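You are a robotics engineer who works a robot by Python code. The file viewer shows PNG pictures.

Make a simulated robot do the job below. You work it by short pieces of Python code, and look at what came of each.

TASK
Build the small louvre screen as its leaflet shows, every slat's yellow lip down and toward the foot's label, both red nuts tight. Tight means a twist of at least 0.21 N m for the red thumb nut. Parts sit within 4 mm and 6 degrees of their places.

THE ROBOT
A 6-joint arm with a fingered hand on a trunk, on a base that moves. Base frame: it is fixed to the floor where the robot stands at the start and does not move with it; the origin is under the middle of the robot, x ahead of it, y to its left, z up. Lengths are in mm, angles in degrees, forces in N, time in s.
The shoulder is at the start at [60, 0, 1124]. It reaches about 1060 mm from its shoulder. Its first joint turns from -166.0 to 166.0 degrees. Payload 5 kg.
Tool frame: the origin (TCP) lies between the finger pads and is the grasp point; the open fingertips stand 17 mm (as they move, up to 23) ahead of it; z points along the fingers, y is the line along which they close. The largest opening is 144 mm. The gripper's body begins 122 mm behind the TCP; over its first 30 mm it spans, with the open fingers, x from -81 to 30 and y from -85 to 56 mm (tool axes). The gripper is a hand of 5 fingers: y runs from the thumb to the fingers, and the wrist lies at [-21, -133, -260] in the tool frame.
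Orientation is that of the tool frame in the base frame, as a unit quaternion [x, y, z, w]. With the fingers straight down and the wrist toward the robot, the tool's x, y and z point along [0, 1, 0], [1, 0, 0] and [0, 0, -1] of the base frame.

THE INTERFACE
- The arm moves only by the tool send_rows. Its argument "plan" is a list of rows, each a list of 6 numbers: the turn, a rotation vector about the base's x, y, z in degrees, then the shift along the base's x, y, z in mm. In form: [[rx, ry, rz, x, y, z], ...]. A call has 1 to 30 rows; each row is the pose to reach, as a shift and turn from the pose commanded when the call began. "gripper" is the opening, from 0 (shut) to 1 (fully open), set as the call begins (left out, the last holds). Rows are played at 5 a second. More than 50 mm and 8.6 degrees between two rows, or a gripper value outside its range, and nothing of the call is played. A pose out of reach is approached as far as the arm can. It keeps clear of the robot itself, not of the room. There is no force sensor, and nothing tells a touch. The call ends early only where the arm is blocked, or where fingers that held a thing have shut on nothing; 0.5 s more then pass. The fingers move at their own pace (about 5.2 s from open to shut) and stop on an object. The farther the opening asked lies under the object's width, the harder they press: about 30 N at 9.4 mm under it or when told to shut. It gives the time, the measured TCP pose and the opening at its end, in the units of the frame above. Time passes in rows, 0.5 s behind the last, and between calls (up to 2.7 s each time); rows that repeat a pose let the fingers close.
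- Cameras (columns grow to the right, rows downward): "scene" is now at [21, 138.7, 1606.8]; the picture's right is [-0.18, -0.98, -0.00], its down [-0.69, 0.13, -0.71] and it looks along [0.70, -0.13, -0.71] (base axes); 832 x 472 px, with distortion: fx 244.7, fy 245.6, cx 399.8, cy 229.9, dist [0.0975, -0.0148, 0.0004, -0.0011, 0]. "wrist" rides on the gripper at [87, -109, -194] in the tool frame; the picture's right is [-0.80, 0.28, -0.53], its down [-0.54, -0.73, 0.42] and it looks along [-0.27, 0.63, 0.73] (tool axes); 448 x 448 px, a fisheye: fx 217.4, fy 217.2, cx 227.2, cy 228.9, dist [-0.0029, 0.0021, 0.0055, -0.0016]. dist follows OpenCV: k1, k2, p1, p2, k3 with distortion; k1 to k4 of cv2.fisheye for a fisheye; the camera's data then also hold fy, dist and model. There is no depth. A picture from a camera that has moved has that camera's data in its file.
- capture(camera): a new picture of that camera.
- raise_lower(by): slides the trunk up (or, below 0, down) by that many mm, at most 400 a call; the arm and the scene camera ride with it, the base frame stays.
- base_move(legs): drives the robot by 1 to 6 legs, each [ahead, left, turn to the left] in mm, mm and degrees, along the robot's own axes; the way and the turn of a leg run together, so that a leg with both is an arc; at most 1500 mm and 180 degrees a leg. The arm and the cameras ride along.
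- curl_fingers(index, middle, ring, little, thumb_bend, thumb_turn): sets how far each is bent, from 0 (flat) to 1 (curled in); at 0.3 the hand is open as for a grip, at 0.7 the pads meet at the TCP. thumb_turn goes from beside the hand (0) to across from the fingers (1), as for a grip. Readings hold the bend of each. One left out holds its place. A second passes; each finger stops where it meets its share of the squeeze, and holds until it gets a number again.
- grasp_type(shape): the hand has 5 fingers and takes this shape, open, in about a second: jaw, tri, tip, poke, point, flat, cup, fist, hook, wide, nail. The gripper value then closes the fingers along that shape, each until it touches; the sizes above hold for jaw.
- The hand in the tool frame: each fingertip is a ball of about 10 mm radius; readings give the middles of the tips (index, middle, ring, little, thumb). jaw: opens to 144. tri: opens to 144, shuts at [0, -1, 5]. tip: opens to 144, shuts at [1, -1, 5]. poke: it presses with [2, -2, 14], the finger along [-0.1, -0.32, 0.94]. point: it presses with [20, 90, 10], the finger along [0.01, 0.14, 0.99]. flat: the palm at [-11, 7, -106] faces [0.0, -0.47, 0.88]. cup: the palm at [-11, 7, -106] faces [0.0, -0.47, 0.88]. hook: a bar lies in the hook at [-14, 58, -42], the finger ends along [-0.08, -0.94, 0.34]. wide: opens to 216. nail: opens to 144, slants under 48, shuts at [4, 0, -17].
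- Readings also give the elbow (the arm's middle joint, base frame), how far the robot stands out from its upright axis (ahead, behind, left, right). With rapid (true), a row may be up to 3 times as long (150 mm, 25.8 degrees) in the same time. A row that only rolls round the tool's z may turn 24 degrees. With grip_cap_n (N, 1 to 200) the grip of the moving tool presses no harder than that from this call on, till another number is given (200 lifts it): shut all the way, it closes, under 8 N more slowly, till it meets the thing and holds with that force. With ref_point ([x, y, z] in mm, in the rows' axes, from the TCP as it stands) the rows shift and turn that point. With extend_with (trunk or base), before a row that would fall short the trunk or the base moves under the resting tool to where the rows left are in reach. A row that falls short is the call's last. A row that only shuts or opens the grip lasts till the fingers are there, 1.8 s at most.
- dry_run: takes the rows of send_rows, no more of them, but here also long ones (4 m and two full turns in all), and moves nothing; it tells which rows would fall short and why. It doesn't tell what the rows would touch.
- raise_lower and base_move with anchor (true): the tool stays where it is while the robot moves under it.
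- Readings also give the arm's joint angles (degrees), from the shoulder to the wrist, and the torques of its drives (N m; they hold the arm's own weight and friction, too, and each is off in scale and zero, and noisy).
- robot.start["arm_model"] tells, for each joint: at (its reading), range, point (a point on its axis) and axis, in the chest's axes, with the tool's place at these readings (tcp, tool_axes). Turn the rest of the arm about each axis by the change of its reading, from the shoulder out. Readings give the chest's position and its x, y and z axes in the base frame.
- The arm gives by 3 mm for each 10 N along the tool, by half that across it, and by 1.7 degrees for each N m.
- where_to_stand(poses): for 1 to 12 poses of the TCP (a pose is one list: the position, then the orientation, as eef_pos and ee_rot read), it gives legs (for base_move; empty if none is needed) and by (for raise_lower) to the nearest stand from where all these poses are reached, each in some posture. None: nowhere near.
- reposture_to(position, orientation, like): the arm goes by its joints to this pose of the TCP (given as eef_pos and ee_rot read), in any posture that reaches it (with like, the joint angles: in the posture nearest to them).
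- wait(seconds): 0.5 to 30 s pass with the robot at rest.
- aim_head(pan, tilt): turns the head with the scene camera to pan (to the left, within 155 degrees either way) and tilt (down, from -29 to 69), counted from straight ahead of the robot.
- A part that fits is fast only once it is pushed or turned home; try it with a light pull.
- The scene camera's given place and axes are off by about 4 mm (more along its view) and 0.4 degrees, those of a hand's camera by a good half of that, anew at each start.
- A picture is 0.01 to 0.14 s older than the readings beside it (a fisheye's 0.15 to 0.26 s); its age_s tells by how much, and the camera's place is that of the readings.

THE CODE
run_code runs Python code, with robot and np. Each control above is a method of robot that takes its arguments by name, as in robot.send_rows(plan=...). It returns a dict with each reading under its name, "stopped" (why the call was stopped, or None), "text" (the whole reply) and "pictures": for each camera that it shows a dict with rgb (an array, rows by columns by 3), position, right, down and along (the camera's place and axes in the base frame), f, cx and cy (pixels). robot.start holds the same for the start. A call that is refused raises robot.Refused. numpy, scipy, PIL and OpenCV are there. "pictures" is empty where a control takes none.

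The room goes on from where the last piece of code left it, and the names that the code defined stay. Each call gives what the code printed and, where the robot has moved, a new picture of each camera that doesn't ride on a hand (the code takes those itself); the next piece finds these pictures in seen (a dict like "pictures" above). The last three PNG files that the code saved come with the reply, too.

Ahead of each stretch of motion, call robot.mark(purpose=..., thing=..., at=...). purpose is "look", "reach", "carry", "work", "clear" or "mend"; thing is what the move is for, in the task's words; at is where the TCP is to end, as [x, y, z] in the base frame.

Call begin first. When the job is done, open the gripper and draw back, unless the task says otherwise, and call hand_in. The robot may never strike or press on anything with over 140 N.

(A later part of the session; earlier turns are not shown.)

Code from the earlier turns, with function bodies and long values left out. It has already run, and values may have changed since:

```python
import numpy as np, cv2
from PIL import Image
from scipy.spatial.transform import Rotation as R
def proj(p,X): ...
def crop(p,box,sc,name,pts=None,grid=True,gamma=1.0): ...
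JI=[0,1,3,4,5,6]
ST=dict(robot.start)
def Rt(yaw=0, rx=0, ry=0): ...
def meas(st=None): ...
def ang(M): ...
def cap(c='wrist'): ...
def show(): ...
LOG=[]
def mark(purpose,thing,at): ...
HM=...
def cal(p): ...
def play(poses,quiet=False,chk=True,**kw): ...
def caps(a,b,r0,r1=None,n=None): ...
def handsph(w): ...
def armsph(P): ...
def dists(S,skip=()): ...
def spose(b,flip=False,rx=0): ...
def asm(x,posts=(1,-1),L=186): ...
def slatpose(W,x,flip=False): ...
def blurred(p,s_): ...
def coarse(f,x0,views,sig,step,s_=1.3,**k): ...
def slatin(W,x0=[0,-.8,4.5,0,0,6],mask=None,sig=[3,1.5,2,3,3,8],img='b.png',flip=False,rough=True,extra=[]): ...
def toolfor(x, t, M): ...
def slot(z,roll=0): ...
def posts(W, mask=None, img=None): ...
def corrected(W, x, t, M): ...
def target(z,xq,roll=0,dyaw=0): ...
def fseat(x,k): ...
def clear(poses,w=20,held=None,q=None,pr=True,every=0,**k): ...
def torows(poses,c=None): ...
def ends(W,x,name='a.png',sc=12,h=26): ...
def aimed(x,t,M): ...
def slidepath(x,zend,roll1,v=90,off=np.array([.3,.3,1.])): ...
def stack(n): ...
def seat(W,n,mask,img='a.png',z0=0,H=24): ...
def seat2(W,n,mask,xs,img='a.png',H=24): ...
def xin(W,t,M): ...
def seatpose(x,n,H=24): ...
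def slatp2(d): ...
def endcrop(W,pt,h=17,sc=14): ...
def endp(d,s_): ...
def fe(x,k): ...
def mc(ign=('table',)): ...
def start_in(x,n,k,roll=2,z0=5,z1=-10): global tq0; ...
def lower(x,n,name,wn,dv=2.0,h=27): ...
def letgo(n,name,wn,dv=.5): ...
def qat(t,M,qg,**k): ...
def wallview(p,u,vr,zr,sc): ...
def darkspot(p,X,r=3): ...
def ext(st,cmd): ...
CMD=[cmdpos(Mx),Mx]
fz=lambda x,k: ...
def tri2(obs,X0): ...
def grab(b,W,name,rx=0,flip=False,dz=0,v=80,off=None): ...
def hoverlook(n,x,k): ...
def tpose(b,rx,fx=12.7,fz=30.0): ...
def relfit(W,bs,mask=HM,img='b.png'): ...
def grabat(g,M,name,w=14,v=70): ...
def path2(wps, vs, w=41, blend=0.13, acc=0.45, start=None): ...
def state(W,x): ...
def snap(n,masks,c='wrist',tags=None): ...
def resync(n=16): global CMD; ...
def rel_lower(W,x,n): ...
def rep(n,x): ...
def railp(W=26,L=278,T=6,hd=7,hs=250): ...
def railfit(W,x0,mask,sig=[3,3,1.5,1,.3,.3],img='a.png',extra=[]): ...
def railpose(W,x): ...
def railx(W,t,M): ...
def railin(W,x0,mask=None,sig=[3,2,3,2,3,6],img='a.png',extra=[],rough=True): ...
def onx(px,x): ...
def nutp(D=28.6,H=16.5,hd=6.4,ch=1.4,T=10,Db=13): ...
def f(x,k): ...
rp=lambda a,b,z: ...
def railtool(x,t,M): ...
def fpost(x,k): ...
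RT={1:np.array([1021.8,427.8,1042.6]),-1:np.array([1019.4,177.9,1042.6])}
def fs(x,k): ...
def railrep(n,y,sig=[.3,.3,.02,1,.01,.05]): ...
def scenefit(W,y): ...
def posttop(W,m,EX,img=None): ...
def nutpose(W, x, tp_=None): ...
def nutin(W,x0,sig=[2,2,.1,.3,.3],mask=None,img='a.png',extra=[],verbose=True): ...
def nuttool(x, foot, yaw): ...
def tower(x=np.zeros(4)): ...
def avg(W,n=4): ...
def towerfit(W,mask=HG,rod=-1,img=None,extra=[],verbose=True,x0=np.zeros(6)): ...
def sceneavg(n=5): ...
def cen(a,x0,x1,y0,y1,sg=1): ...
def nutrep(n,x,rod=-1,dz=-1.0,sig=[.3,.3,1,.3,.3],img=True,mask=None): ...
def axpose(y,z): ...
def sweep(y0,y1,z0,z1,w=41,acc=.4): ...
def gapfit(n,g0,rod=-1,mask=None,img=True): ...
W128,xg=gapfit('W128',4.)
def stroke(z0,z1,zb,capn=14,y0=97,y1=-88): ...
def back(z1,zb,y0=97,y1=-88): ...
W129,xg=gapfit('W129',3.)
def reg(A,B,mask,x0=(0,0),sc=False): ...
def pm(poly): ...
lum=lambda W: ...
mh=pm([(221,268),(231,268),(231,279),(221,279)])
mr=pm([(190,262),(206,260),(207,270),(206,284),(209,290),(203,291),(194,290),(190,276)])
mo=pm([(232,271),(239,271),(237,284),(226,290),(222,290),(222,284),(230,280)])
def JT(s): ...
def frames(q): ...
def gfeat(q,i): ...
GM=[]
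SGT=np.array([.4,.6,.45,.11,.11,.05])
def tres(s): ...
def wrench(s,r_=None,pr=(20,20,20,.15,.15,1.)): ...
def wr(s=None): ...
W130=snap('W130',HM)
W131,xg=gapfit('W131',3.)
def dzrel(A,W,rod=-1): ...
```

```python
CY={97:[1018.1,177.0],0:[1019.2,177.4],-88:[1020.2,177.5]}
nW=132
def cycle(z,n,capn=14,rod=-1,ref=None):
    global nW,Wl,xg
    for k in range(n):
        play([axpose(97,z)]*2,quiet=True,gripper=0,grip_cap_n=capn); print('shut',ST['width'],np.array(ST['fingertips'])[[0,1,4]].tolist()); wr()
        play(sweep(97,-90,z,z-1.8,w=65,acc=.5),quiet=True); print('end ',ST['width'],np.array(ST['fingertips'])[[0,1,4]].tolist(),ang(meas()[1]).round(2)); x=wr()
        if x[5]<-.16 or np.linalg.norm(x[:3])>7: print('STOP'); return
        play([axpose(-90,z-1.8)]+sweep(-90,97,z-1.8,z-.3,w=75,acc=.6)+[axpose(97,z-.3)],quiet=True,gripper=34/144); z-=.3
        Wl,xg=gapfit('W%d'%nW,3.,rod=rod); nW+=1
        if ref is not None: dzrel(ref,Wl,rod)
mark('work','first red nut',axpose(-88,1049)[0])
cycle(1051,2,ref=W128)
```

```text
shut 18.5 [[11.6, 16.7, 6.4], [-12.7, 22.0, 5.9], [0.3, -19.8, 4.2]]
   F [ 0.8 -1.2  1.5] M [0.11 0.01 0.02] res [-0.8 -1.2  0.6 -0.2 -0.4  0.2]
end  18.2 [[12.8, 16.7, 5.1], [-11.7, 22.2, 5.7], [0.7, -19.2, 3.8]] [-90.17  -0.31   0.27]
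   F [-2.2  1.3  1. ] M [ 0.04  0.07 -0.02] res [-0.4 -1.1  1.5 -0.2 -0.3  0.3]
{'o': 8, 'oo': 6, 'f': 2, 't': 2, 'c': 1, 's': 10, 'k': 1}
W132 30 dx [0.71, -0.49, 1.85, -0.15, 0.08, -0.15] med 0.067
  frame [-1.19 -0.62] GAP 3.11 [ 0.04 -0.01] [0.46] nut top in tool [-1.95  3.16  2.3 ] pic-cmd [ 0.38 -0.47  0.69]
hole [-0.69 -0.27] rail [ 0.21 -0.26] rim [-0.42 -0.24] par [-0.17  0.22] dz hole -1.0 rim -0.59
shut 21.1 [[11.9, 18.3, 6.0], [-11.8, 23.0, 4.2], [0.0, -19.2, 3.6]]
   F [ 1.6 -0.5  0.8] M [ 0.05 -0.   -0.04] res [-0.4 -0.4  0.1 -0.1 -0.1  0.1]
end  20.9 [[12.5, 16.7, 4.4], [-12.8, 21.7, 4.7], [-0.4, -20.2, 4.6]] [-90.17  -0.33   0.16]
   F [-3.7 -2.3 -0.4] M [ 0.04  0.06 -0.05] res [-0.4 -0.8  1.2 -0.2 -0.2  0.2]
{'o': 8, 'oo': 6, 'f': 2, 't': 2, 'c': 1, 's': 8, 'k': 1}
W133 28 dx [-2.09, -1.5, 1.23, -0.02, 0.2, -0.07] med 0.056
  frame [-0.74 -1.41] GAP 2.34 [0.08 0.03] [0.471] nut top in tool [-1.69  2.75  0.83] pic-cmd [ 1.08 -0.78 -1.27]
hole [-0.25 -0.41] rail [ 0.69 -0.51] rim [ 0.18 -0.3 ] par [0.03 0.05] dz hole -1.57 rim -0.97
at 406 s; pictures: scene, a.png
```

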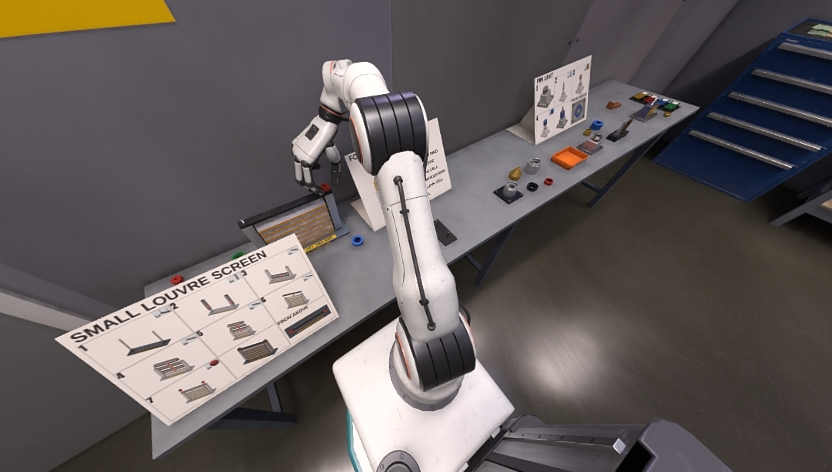

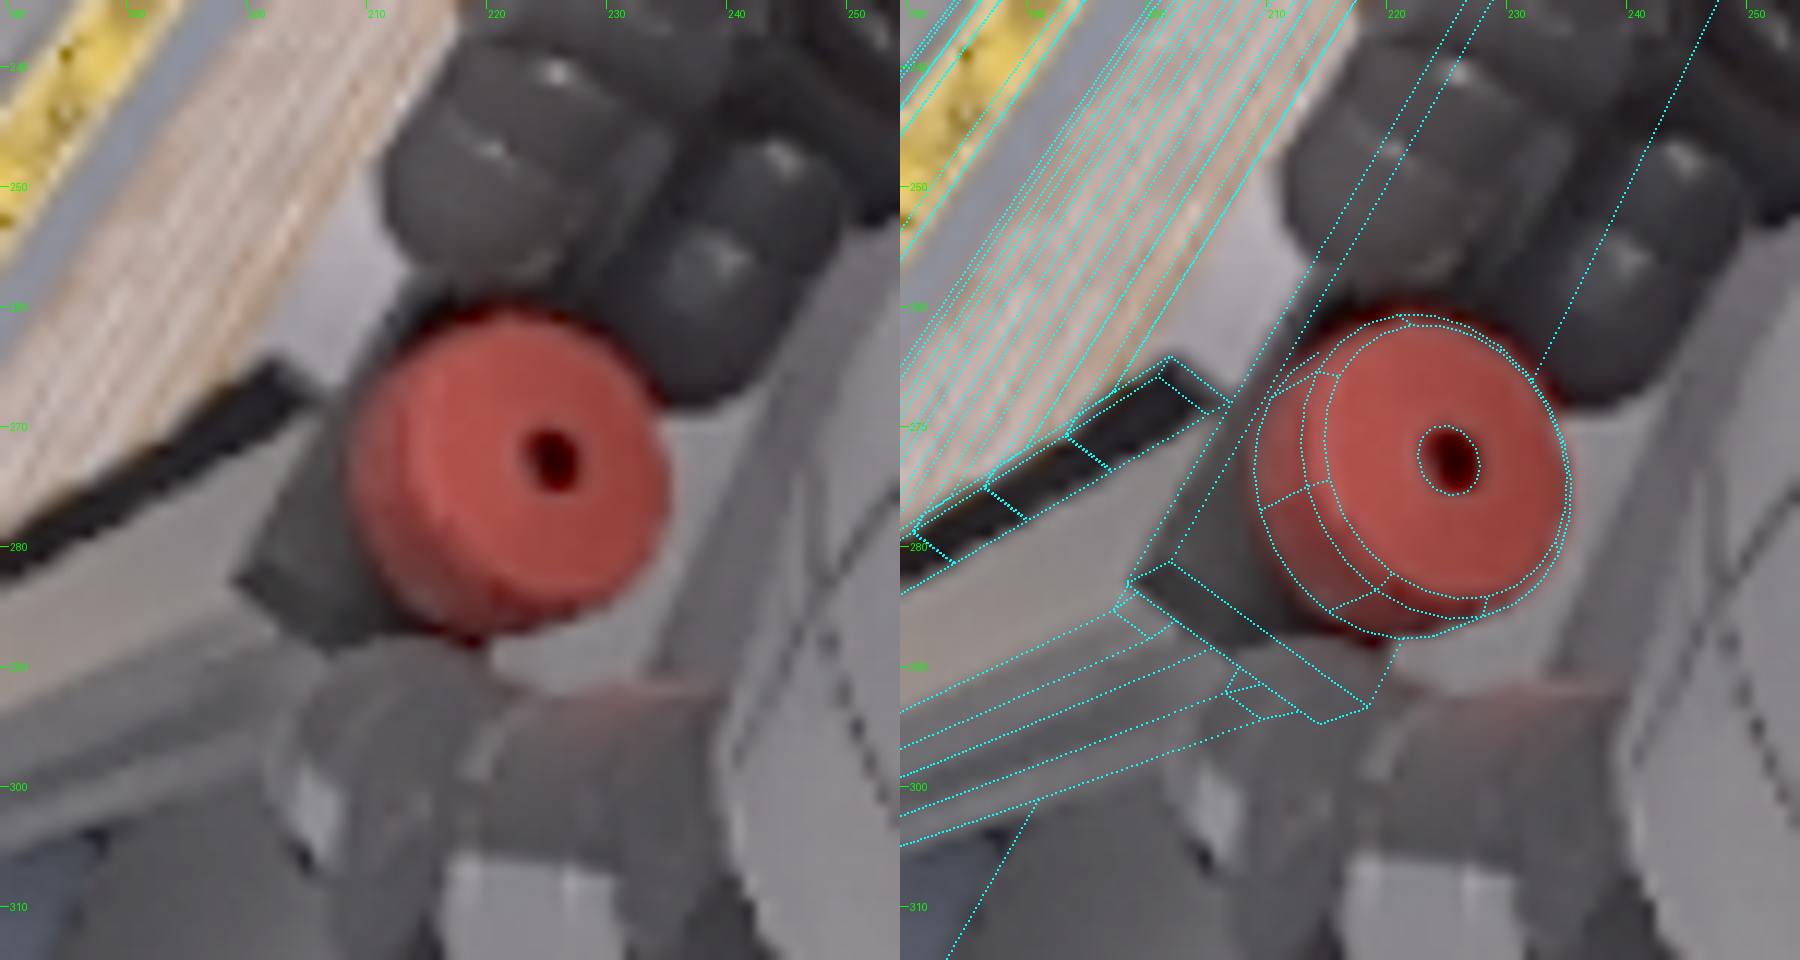

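```python
CY[-88]=[1020.7,177.6]; CY[97]=[1017.9,177.1]
cycle(1050.4,2,ref=W128)
```

```text
shut 19.9 [[12.7, 16.0, 5.8], [-12.6, 23.5, 5.8], [-0.5, -19.5, 4.1]]
   F [ 2.2 -0.7  0.2] M [0.   0.01 0.06] res [ 0.  -0.3  0.3  0.1 -0.1  0. ]
end  20.0 [[11.9, 16.0, 5.7], [-12.1, 23.2, 4.3], [-1.1, -19.2, 3.1]] [-89.95  -0.17   0.48]
   F [-2.4 -0.6  0.6] M [ 0.07  0.04 -0.01] res [-0.6 -0.3  0.9 -0.3 -0.1  0.2]
{'o': 8, 'oo': 6, 'f': 2, 't': 2, 'c': 1, 's': 8, 'k': 1}
W134 28 dx [0.26, -0.1, 1.53, -0.14, 0.1, -0.18] med 0.053
  frame [-0.94 -0.95] GAP 2.26 [-0.04 -0.01] [0.443] nut top in tool [-2.43  1.3   1.26] pic-cmd [ 0.05  0.88 -0.61]
hole [-0.17  1.25] rail [0.84 0.78] rim [0.15 1.21] par [0.04 0.2 ] dz hole -1.9 rim -1.35
shut 18.6 [[13.0, 15.9, 5.9], [-11.4, 22.8, 4.2], [-0.7, -18.8, 3.0]]
   F [1.1 0.3 0.4] M [-0.   -0.   -0.07] res [-0.  0. -0. -0.  0. -0.]
end  19.3 [[13.2, 15.3, 5.6], [-11.4, 22.8, 4.2], [-0.7, -18.8, 3.0]] [-90.29  -0.21   0.14]
   F [-2.8 -0.9 -1. ] M [-0.01  0.05 -0.05] res [-0.  -1.1  1.2  0.1 -0.4  0.2]
{'o': 8, 'oo': 6, 'f': 2, 't': 2, 'c': 1, 's': 8, 'k': 1}
W135 28 dx [-1.25, -0.58, 0.62, -0.42, 0.34, 0.29] med 0.06
  frame [-1.09 -0.59] GAP 1.54 [-0.06  0.05] [0.463] nut top in tool [-2.61  1.86  1.72] pic-cmd [-0.26  0.75 -0.59]
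hole [-0.29  0.88] rail [1.   0.46] rim [0.34 0.97] par [0.18 0.13] dz hole -2.56 rim -1.63
at 429 s; pictures: scene, a.png
```

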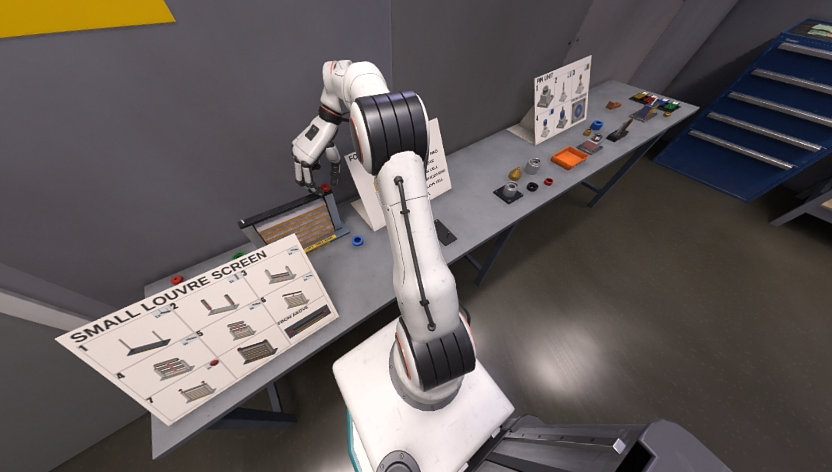

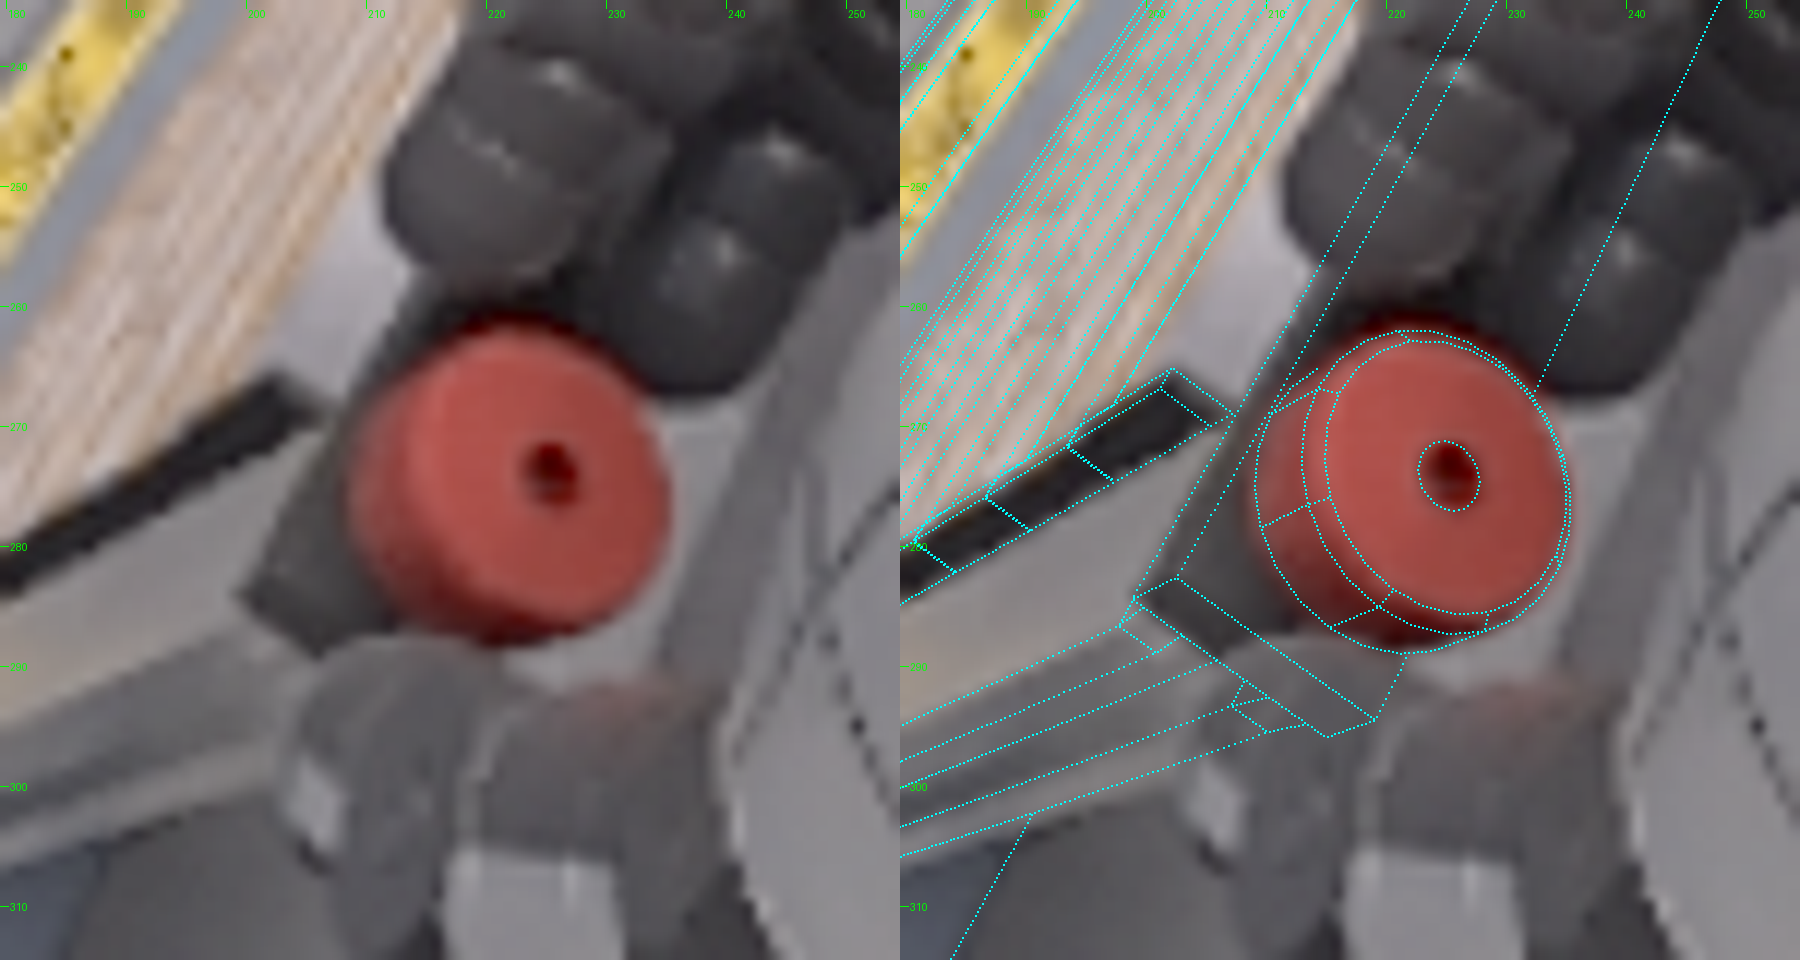

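```python
def turn1(z,capn=14,y1=-90,w=65,dz=1.5):
    play([axpose(97,z)]*2,quiet=True,gripper=0,grip_cap_n=capn); print('shut',ST['width'],np.array(ST['fingertips'])[[0,1,4]].tolist()); wr()
    play(sweep(97,y1,z,z-dz,w=w,acc=.5),quiet=True); print('end ',ST['width'],np.array(ST['fingertips'])[[0,1,4]].tolist(),ang(meas()[1]).round(2)); return wr()
def back1(z,rod=-1,ref=None,g0=1.):
    global nW,Wl,xg
    y1=ang(CMD[1])[0]; z1=CMD[0][2]
    play([axpose(y1,z1)]+sweep(y1,97,z1,z,w=75,acc=.6)+[axpose(97,z)],quiet=True,gripper=34/144)
    Wl,xg=gapfit('W%d'%nW,g0,rod=rod); nW+=1
    if ref is not None: dzrel(ref,Wl,rod)
CY[-88]=[1021.1,177.7]
x=turn1(1049.8)
if x[5]>-.14 and np.linalg.norm(x[:3])<6: back1(1049.7,ref=W128)
```

```text
shut 19.6 [[13.0, 15.9, 5.4], [-13.1, 23.0, 5.0], [0.8, -18.6, 3.6]]
   F [1.8 0.  1.1] M [ 0.01  0.   -0.01] res [-0.  -0.1  0.1 -0.  -0.   0. ]
end  19.2 [[12.9, 14.9, 5.0], [-12.7, 21.5, 4.8], [-1.1, -18.7, 4.2]] [-90.29  -0.23   0.03]
   F [-5.7 -1.  -0.5] M [ 0.03  0.04 -0.03] res [-0.3 -0.6  0.9 -0.1 -0.2  0.2]
{'o': 8, 'oo': 6, 'f': 1, 't': 1, 'c': 1, 's': 6}
W136 23 dx [-3.09, -1.66, 1.64, -0.5, 0.8, 0.65] med 0.056
  frame [-1.58 -0.52] GAP 0.95 [-0.02  0.04] [0.491] nut top in tool [-2.97  2.48  2.9 ] pic-cmd [-1.02  0.17  0.1 ]
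hole [-0.31  0.88] rail [1.1  0.21] rim [0.25 0.85] par [0.16 0.08] dz hole -2.96 rim -2.04
at 440 s; pictures: scene, a.png
```

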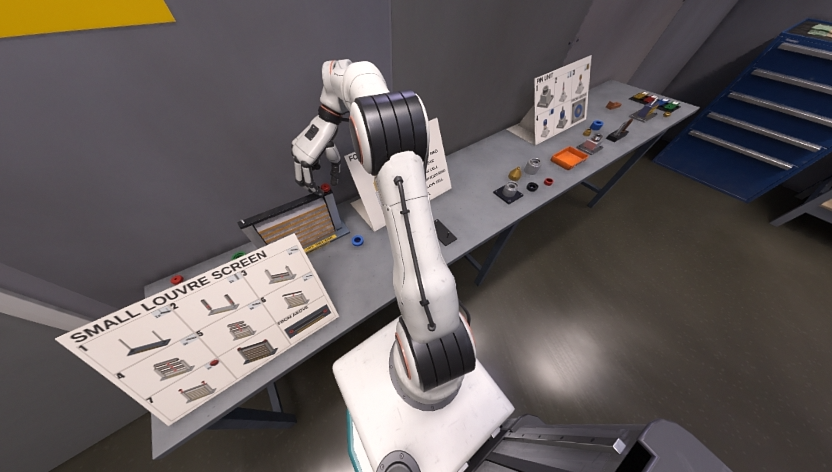

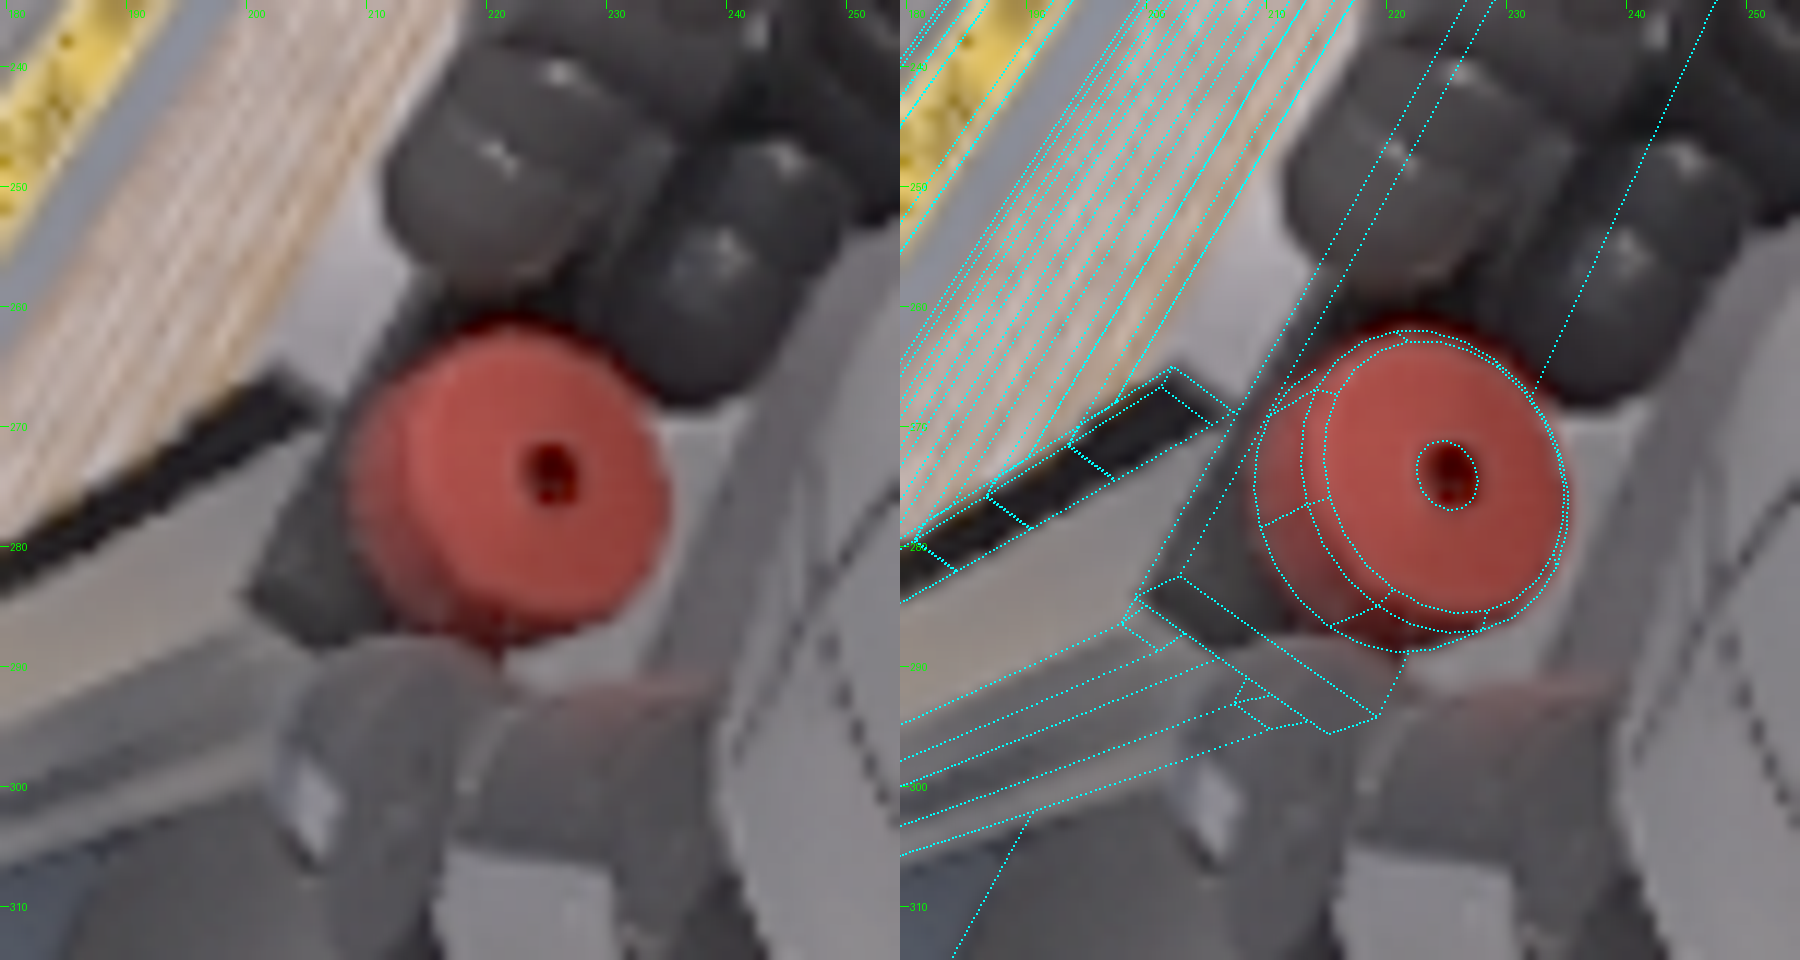

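```python
CY[-88]=[1021.4,177.7]
x=turn1(1049.7)
if x[5]>-.14 and np.linalg.norm(x[:3])<7: back1(1049.6,ref=W128)
```

```text
shut 21.7 [[11.7, 16.7, 5.9], [-11.8, 23.2, 4.7], [-0.5, -20.2, 3.1]]
   F [ 0.9 -0.5  0.9] M [ 0.04 -0.01  0.07] res [-0.3 -0.  -0.2 -0.2 -0.   0.1]
end  15.0 [[11.5, 9.6, 4.0], [-11.1, 24.2, 5.9], [1.5, -15.5, 3.1]] [-89.59   0.06   0.45]
   F [-7.6  0.9 -1.9] M [ 0.01  0.05 -0.29] res [-0.2 -0.8  1.  -0.  -0.3  0.2]
at 446 s; pictures: scene
```

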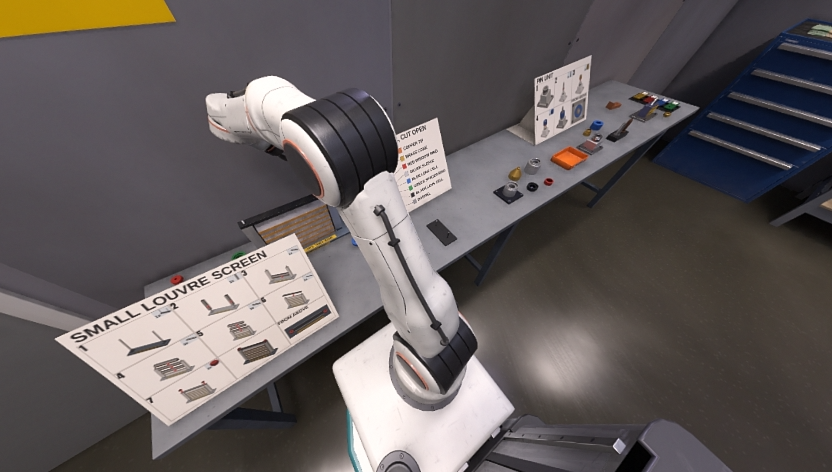

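```python
Wt=cap(); avg(Wt,4)
def g8(W,box=(170,225,270,325),s=9,g=.6): 
    a=cv2.resize(W['rgb'][box[1]:box[3],box[0]:box[2]],None,fx=s,fy=s,interpolation=cv2.INTER_CUBIC); return (255*(a/255.)**g).astype(np.uint8)
Image.fromarray(np.hstack([g8(W130),g8(Wt)])).save('a.png')
Image.fromarray(np.hstack([g8(W130,(0,0,448,448),2),g8(Wt,(0,0,448,448),2)])).save('b.png')
show()
for s,c in LOG[-24:]:
    if ang(c[1])[0]<0: print(s['time_s'],c[0].round(1),(meas(s)[0]-c[0]).round(1),R.from_matrix(meas(s)[1]@c[1].T).as_rotvec(degrees=True).round(2),wrench(s)[0].round(2),s['joint angles'])
```

```text
t 445.8 pos [1027.    181.18 1049.8 ] ang [-89.59, 0.06, 0.45] cmd [1023.5  180.1 1048.2] [-90.0, 0.0, 0.0] w 15.0 stop None
  q [-11.5, 23.3, 0.0, 89.4, -65.0, 92.7, 84.8] tq [1.84, -26.05, 0.09, -13.2, -1.1, 1.66, -0.51] chest z 1123.9
  tips [[11.5, 9.6, 4.0], [-11.1, 24.2, 5.9], [-35.7, -5.9, -93.1], [-52.2, -8.3, -101.5], [1.5, -15.5, 3.1]] [0.71, 0.62, 1.0, 1.0, 0.66, 1.0]
367.1 [1020.6  178.8 1051. ] [ 1.2  1.4 -0.1] [-0.31 -0.28 -0.33] [-6.63 -2.93  1.71 -0.05 -0.02  0.05] [-11.6, 22.2, 0.0, 90.9, -65.2, 92.0, 84.4]
378.2 [1022.   179.5 1049. ] [ 2.4  0.5 -0.6] [-0.08 -0.24 -0.09] [-1.32 -3.17  0.8  -0.06  0.02 -0.03] [-11.5, 22.5, 0.0, 90.7, -64.9, 91.5, 84.4]
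389.2 [1022.3  179.9 1049.2] [-0.2 -0.4 -0.2] [-0.31 -0.27 -0.17] [-2.19  1.28  1.03  0.04  0.07 -0.02] [-11.6, 23.3, 0.0, 89.7, -65.4, 93.6, 85.1]
400.5 [1022.3  179.9 1048.9] [0.8 0.7 1.8] [-0.33 -0.16 -0.17] [-3.75 -2.28 -0.37  0.04  0.06 -0.05] [-11.6, 23.4, 0.0, 89.3, -65.5, 93.9, 84.8]
411.9 [1022.8  180.  1048.6] [ 2.1 -0.6 -0.4] [-0.17 -0.48  0.05] [-2.4  -0.55  0.63  0.07  0.04 -0.01] [-11.5, 23.2, 0.0, 89.8, -65.1, 93.0, 85.2]
423.4 [1022.8  180.  1048.3] [0.9 0.5 0.5] [-0.21 -0.14 -0.29] [-2.77 -0.86 -1.05 -0.01  0.05 -0.05] [-11.5, 23.4, 0.0, 89.5, -65.3, 93.5, 84.9]
434.6 [1023.2  180.1 1048.3] [ 0.4  0.8 -0.7] [-0.23 -0.03 -0.29] [-5.74 -1.03 -0.54  0.03  0.04 -0.03] [-11.5, 23.6, 0.0, 89.3, -65.4, 93.8, 84.8]
445.8 [1023.5  180.1 1048.2] [3.5 1.1 1.6] [ 0.06 -0.45  0.41] [-7.62  0.86 -1.93  0.01  0.05 -0.29] [-11.5, 23.3, 0.0, 89.4, -65.0, 92.7, 84.8]
at 446 s; pictures: a.png, b.png
```

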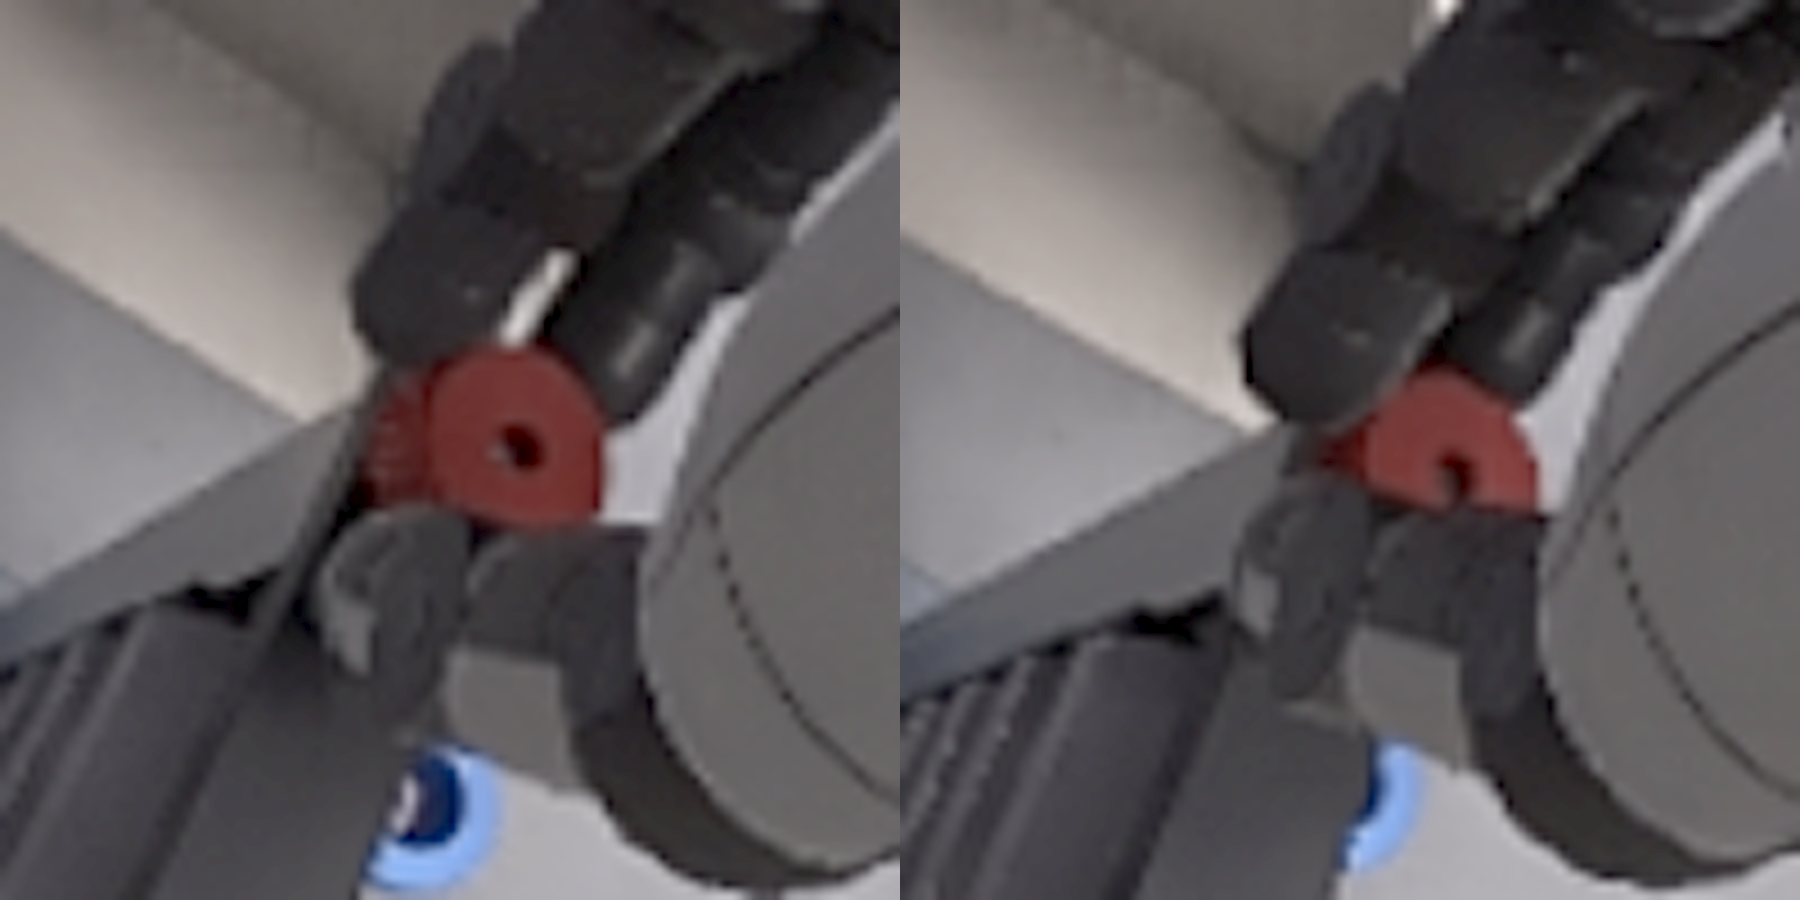

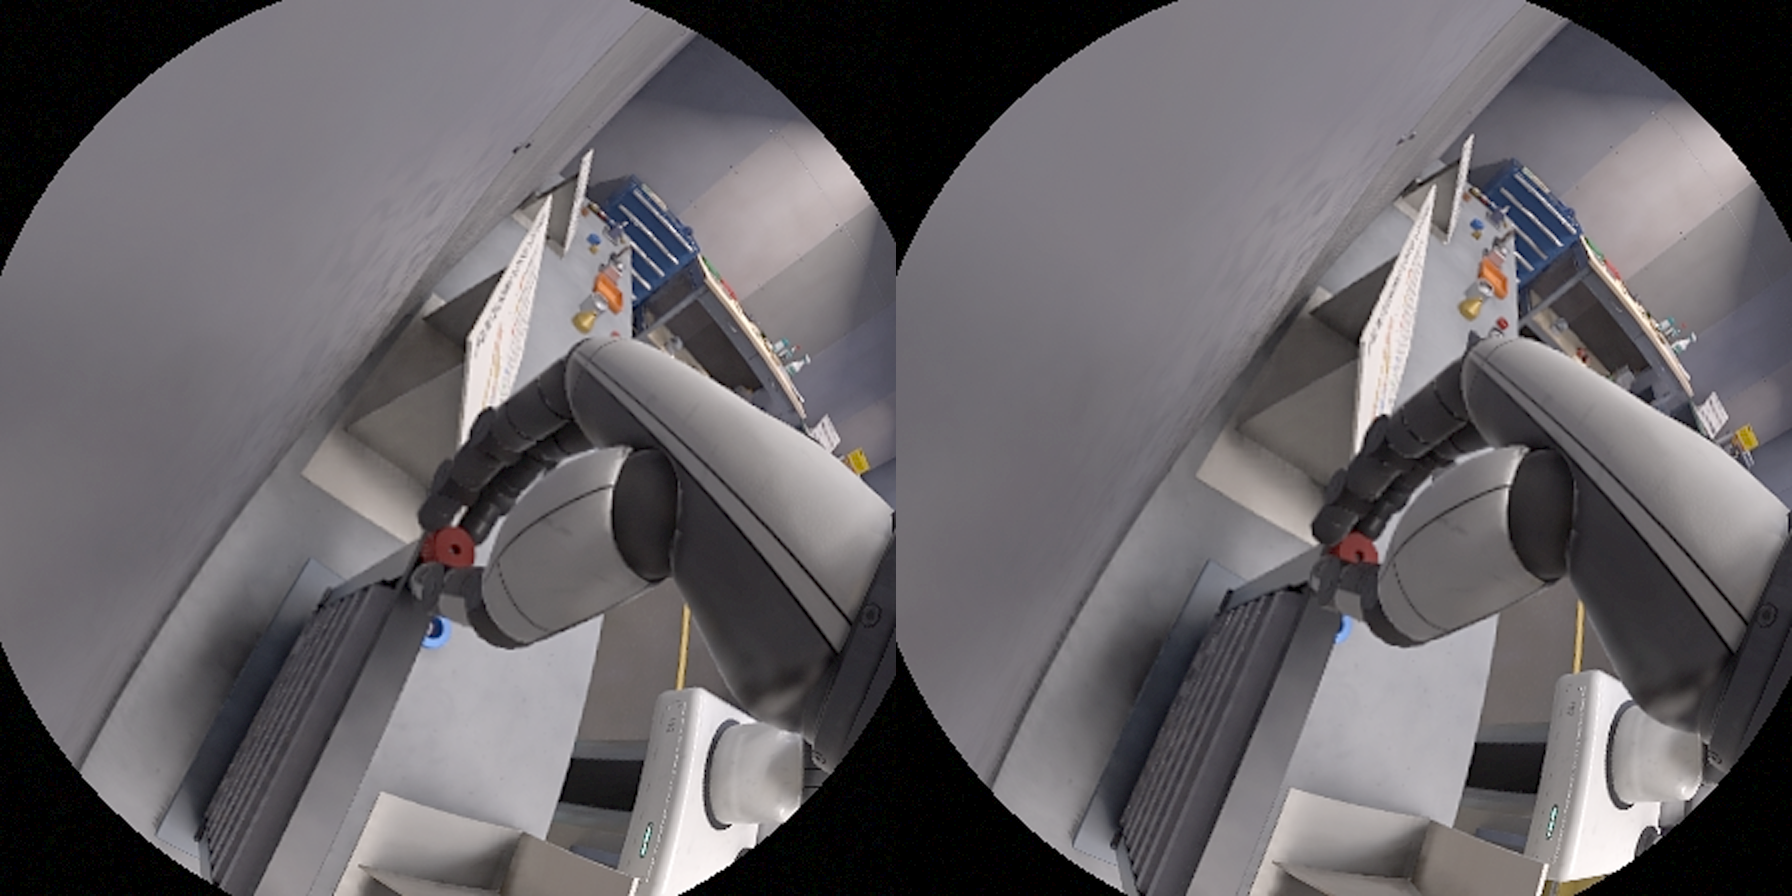

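```python
mark('work','first red nut',axpose(20,1049)[0])
play([axpose(-90,1048.2)]*2+sweep(-90,20,1048.2,1049,w=70,acc=.6)+[axpose(20,1049)],gripper=34/144); wr(); SF=dict(ST)
Wl,xg=gapfit('W%d'%nW,.5); nW+=1
Image.fromarray(g8(Wl,(0,0,448,448),2)).save('b.png')
```

```text
t 449.9 pos [1016.25  177.26 1048.6 ] ang [19.94, -0.08, 0.08] cmd [1015.96  178.49 1049.  ] [20.0, 0.0, 0.0] w 36.6 stop None
  q [11.1, 7.4, 0.0, 110.8, 24.4, 39.3, -65.9] tq [1.94, -22.91, 0.25, -18.52, 1.02, -0.78, -0.26] chest z 1123.8
  tips [[13.6, 27.2, 4.6], [-13.9, 26.9, 5.5], [-35.4, -10.5, -78.2], [-52.3, -11.9, -88.1], [0.2, -28.2, 4.1]] [0.6, 0.61, 0.95, 0.96, 0.6, 1.0]
   F [ 0.   0.1 -0.2] M [0.06 0.03 0.05] res [-0.5 -0.8  0.7 -0.1 -0.4  0.1]
{'o': 70, 'oo': 42, 'f': 2, 't': 1, 'c': 1, 's': 15, 'k': 1}
W137 132 dx [-2.5, -3.25, 0.66, -0.65, 0.82, 0.52] med 0.04
  frame [-0.95 -0.25] GAP 0.66 [0.01 0.06] [0.232] nut top in tool [-0.57  2.82  2.82] pic-cmd [-0.37 -1.14  0.46]
at 450 s; pictures: scene, a.png, b.png
```

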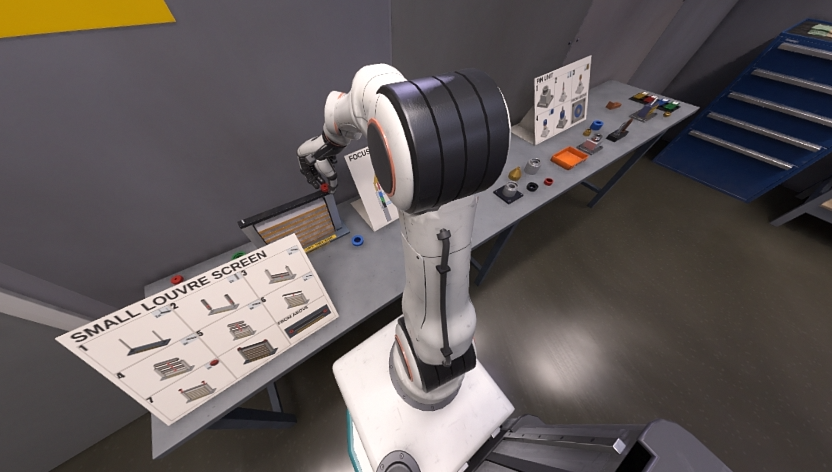

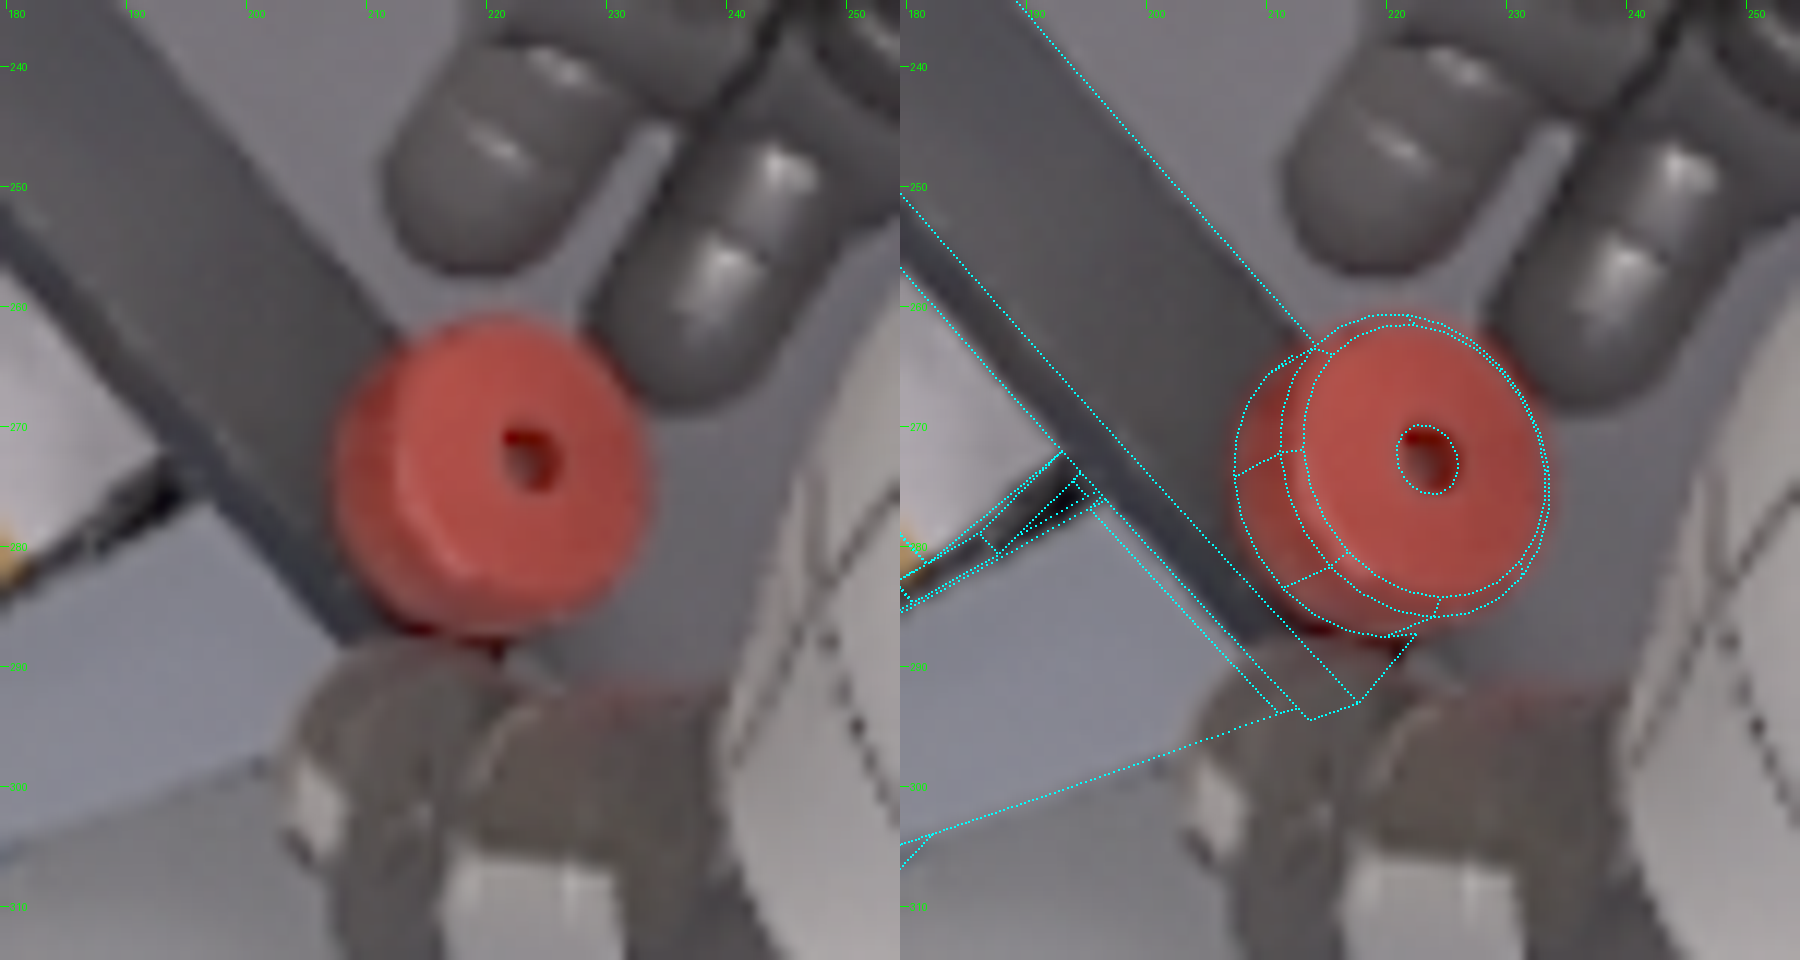

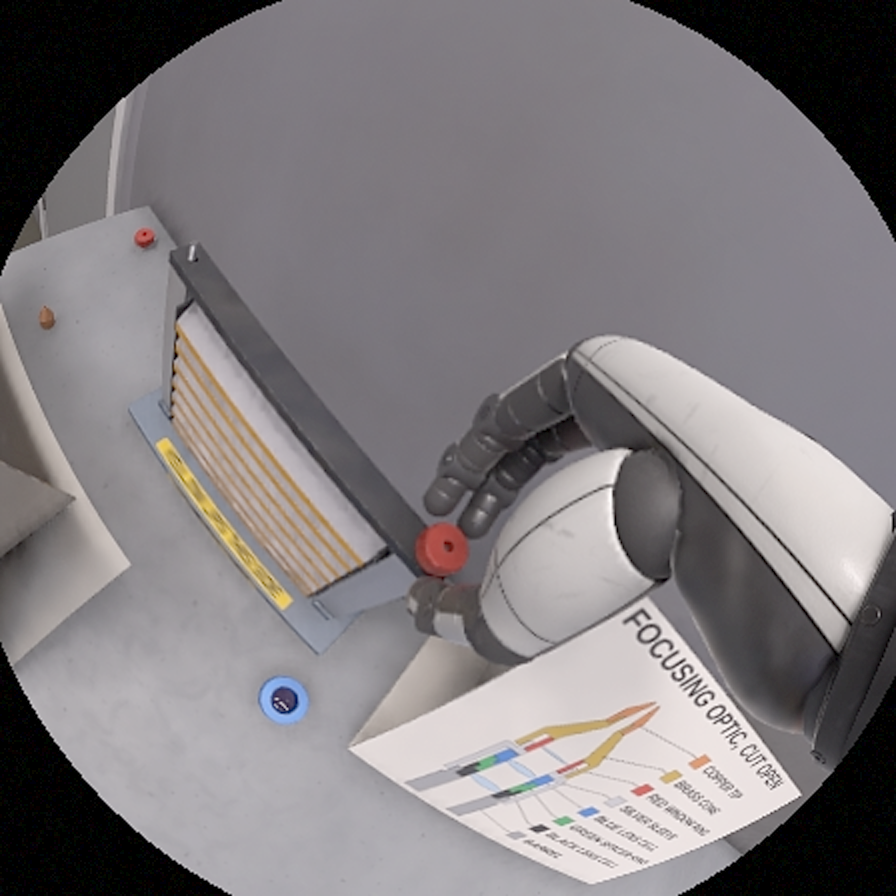

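```python
NC2=np.array([-.57,2.82,0]); C2=CMD[0]+CMD[1]@NC2; C2[2]=1048.4
def tp2(y): M=Rt(y); return C2-M@NC2,M
def tight(y1,w=20):
    y0=ang(CMD[1])[0]; n=max(2,int(np.ceil(abs(y1-y0)/w*5)))
    play([tp2(y) for y in np.linspace(y0,y1,n+1)[1:]],quiet=True); print(y1,'w',ST['width'],np.array(ST['fingertips'])[[0,1,4]].tolist(),'lag',R.from_matrix(meas()[1]@CMD[1].T).as_rotvec(degrees=True).round(2),ST['joint torques']); return wr()
mark('work','first red nut',tp2(-10)[0])
play([tp2(20)]*2,gripper=0,grip_cap_n=28); wr(); Wa=avg(cap(),3)
x=tight(8); Wb=avg(cap(),3)
Image.fromarray(np.hstack([g8(Wa),g8(Wb)])).save('a.png')
```

```text
t 451.9 pos [1015.33  178.36 1048.  ] ang [19.87, -0.09, 0.24] cmd [1015.96  178.49 1048.4 ] [20.0, 0.0, 0.0] w 19.5 stop None
  q [11.1, 7.4, 0.0, 111.0, 24.8, 39.2, -66.0] tq [2.57, -24.29, 0.41, -19.09, 0.91, -1.19, -0.39] chest z 1123.8
  tips [[13.5, 18.7, 6.7], [-13.2, 22.1, 4.3], [-34.9, -9.0, -87.7], [-50.8, -10.1, -97.0], [0.7, -18.3, 4.1]] [0.65, 0.64, 0.99, 1.0, 0.65, 1.0]
   F [ 0.2 -1.2  1.3] M [ 0.03 -0.01  0.11] res [-0.4 -0.1 -0.1 -0.3 -0.1  0.2]
8 w 19.1 [[13.1, 16.0, 5.2], [-11.4, 23.0, 5.0], [-2.7, -18.2, 2.5]] lag [0.38 0.16 0.19] [3.68, -23.81, 0.47, -20.43, 0.28, -2.43, -0.3]
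   F [ 1.4 -2.9  1.9] M [ 0.04  0.02 -0.08] res [-0.4 -0.4  0.4 -0.2 -0.2  0.1]
at 453 s; pictures: scene, a.png
```

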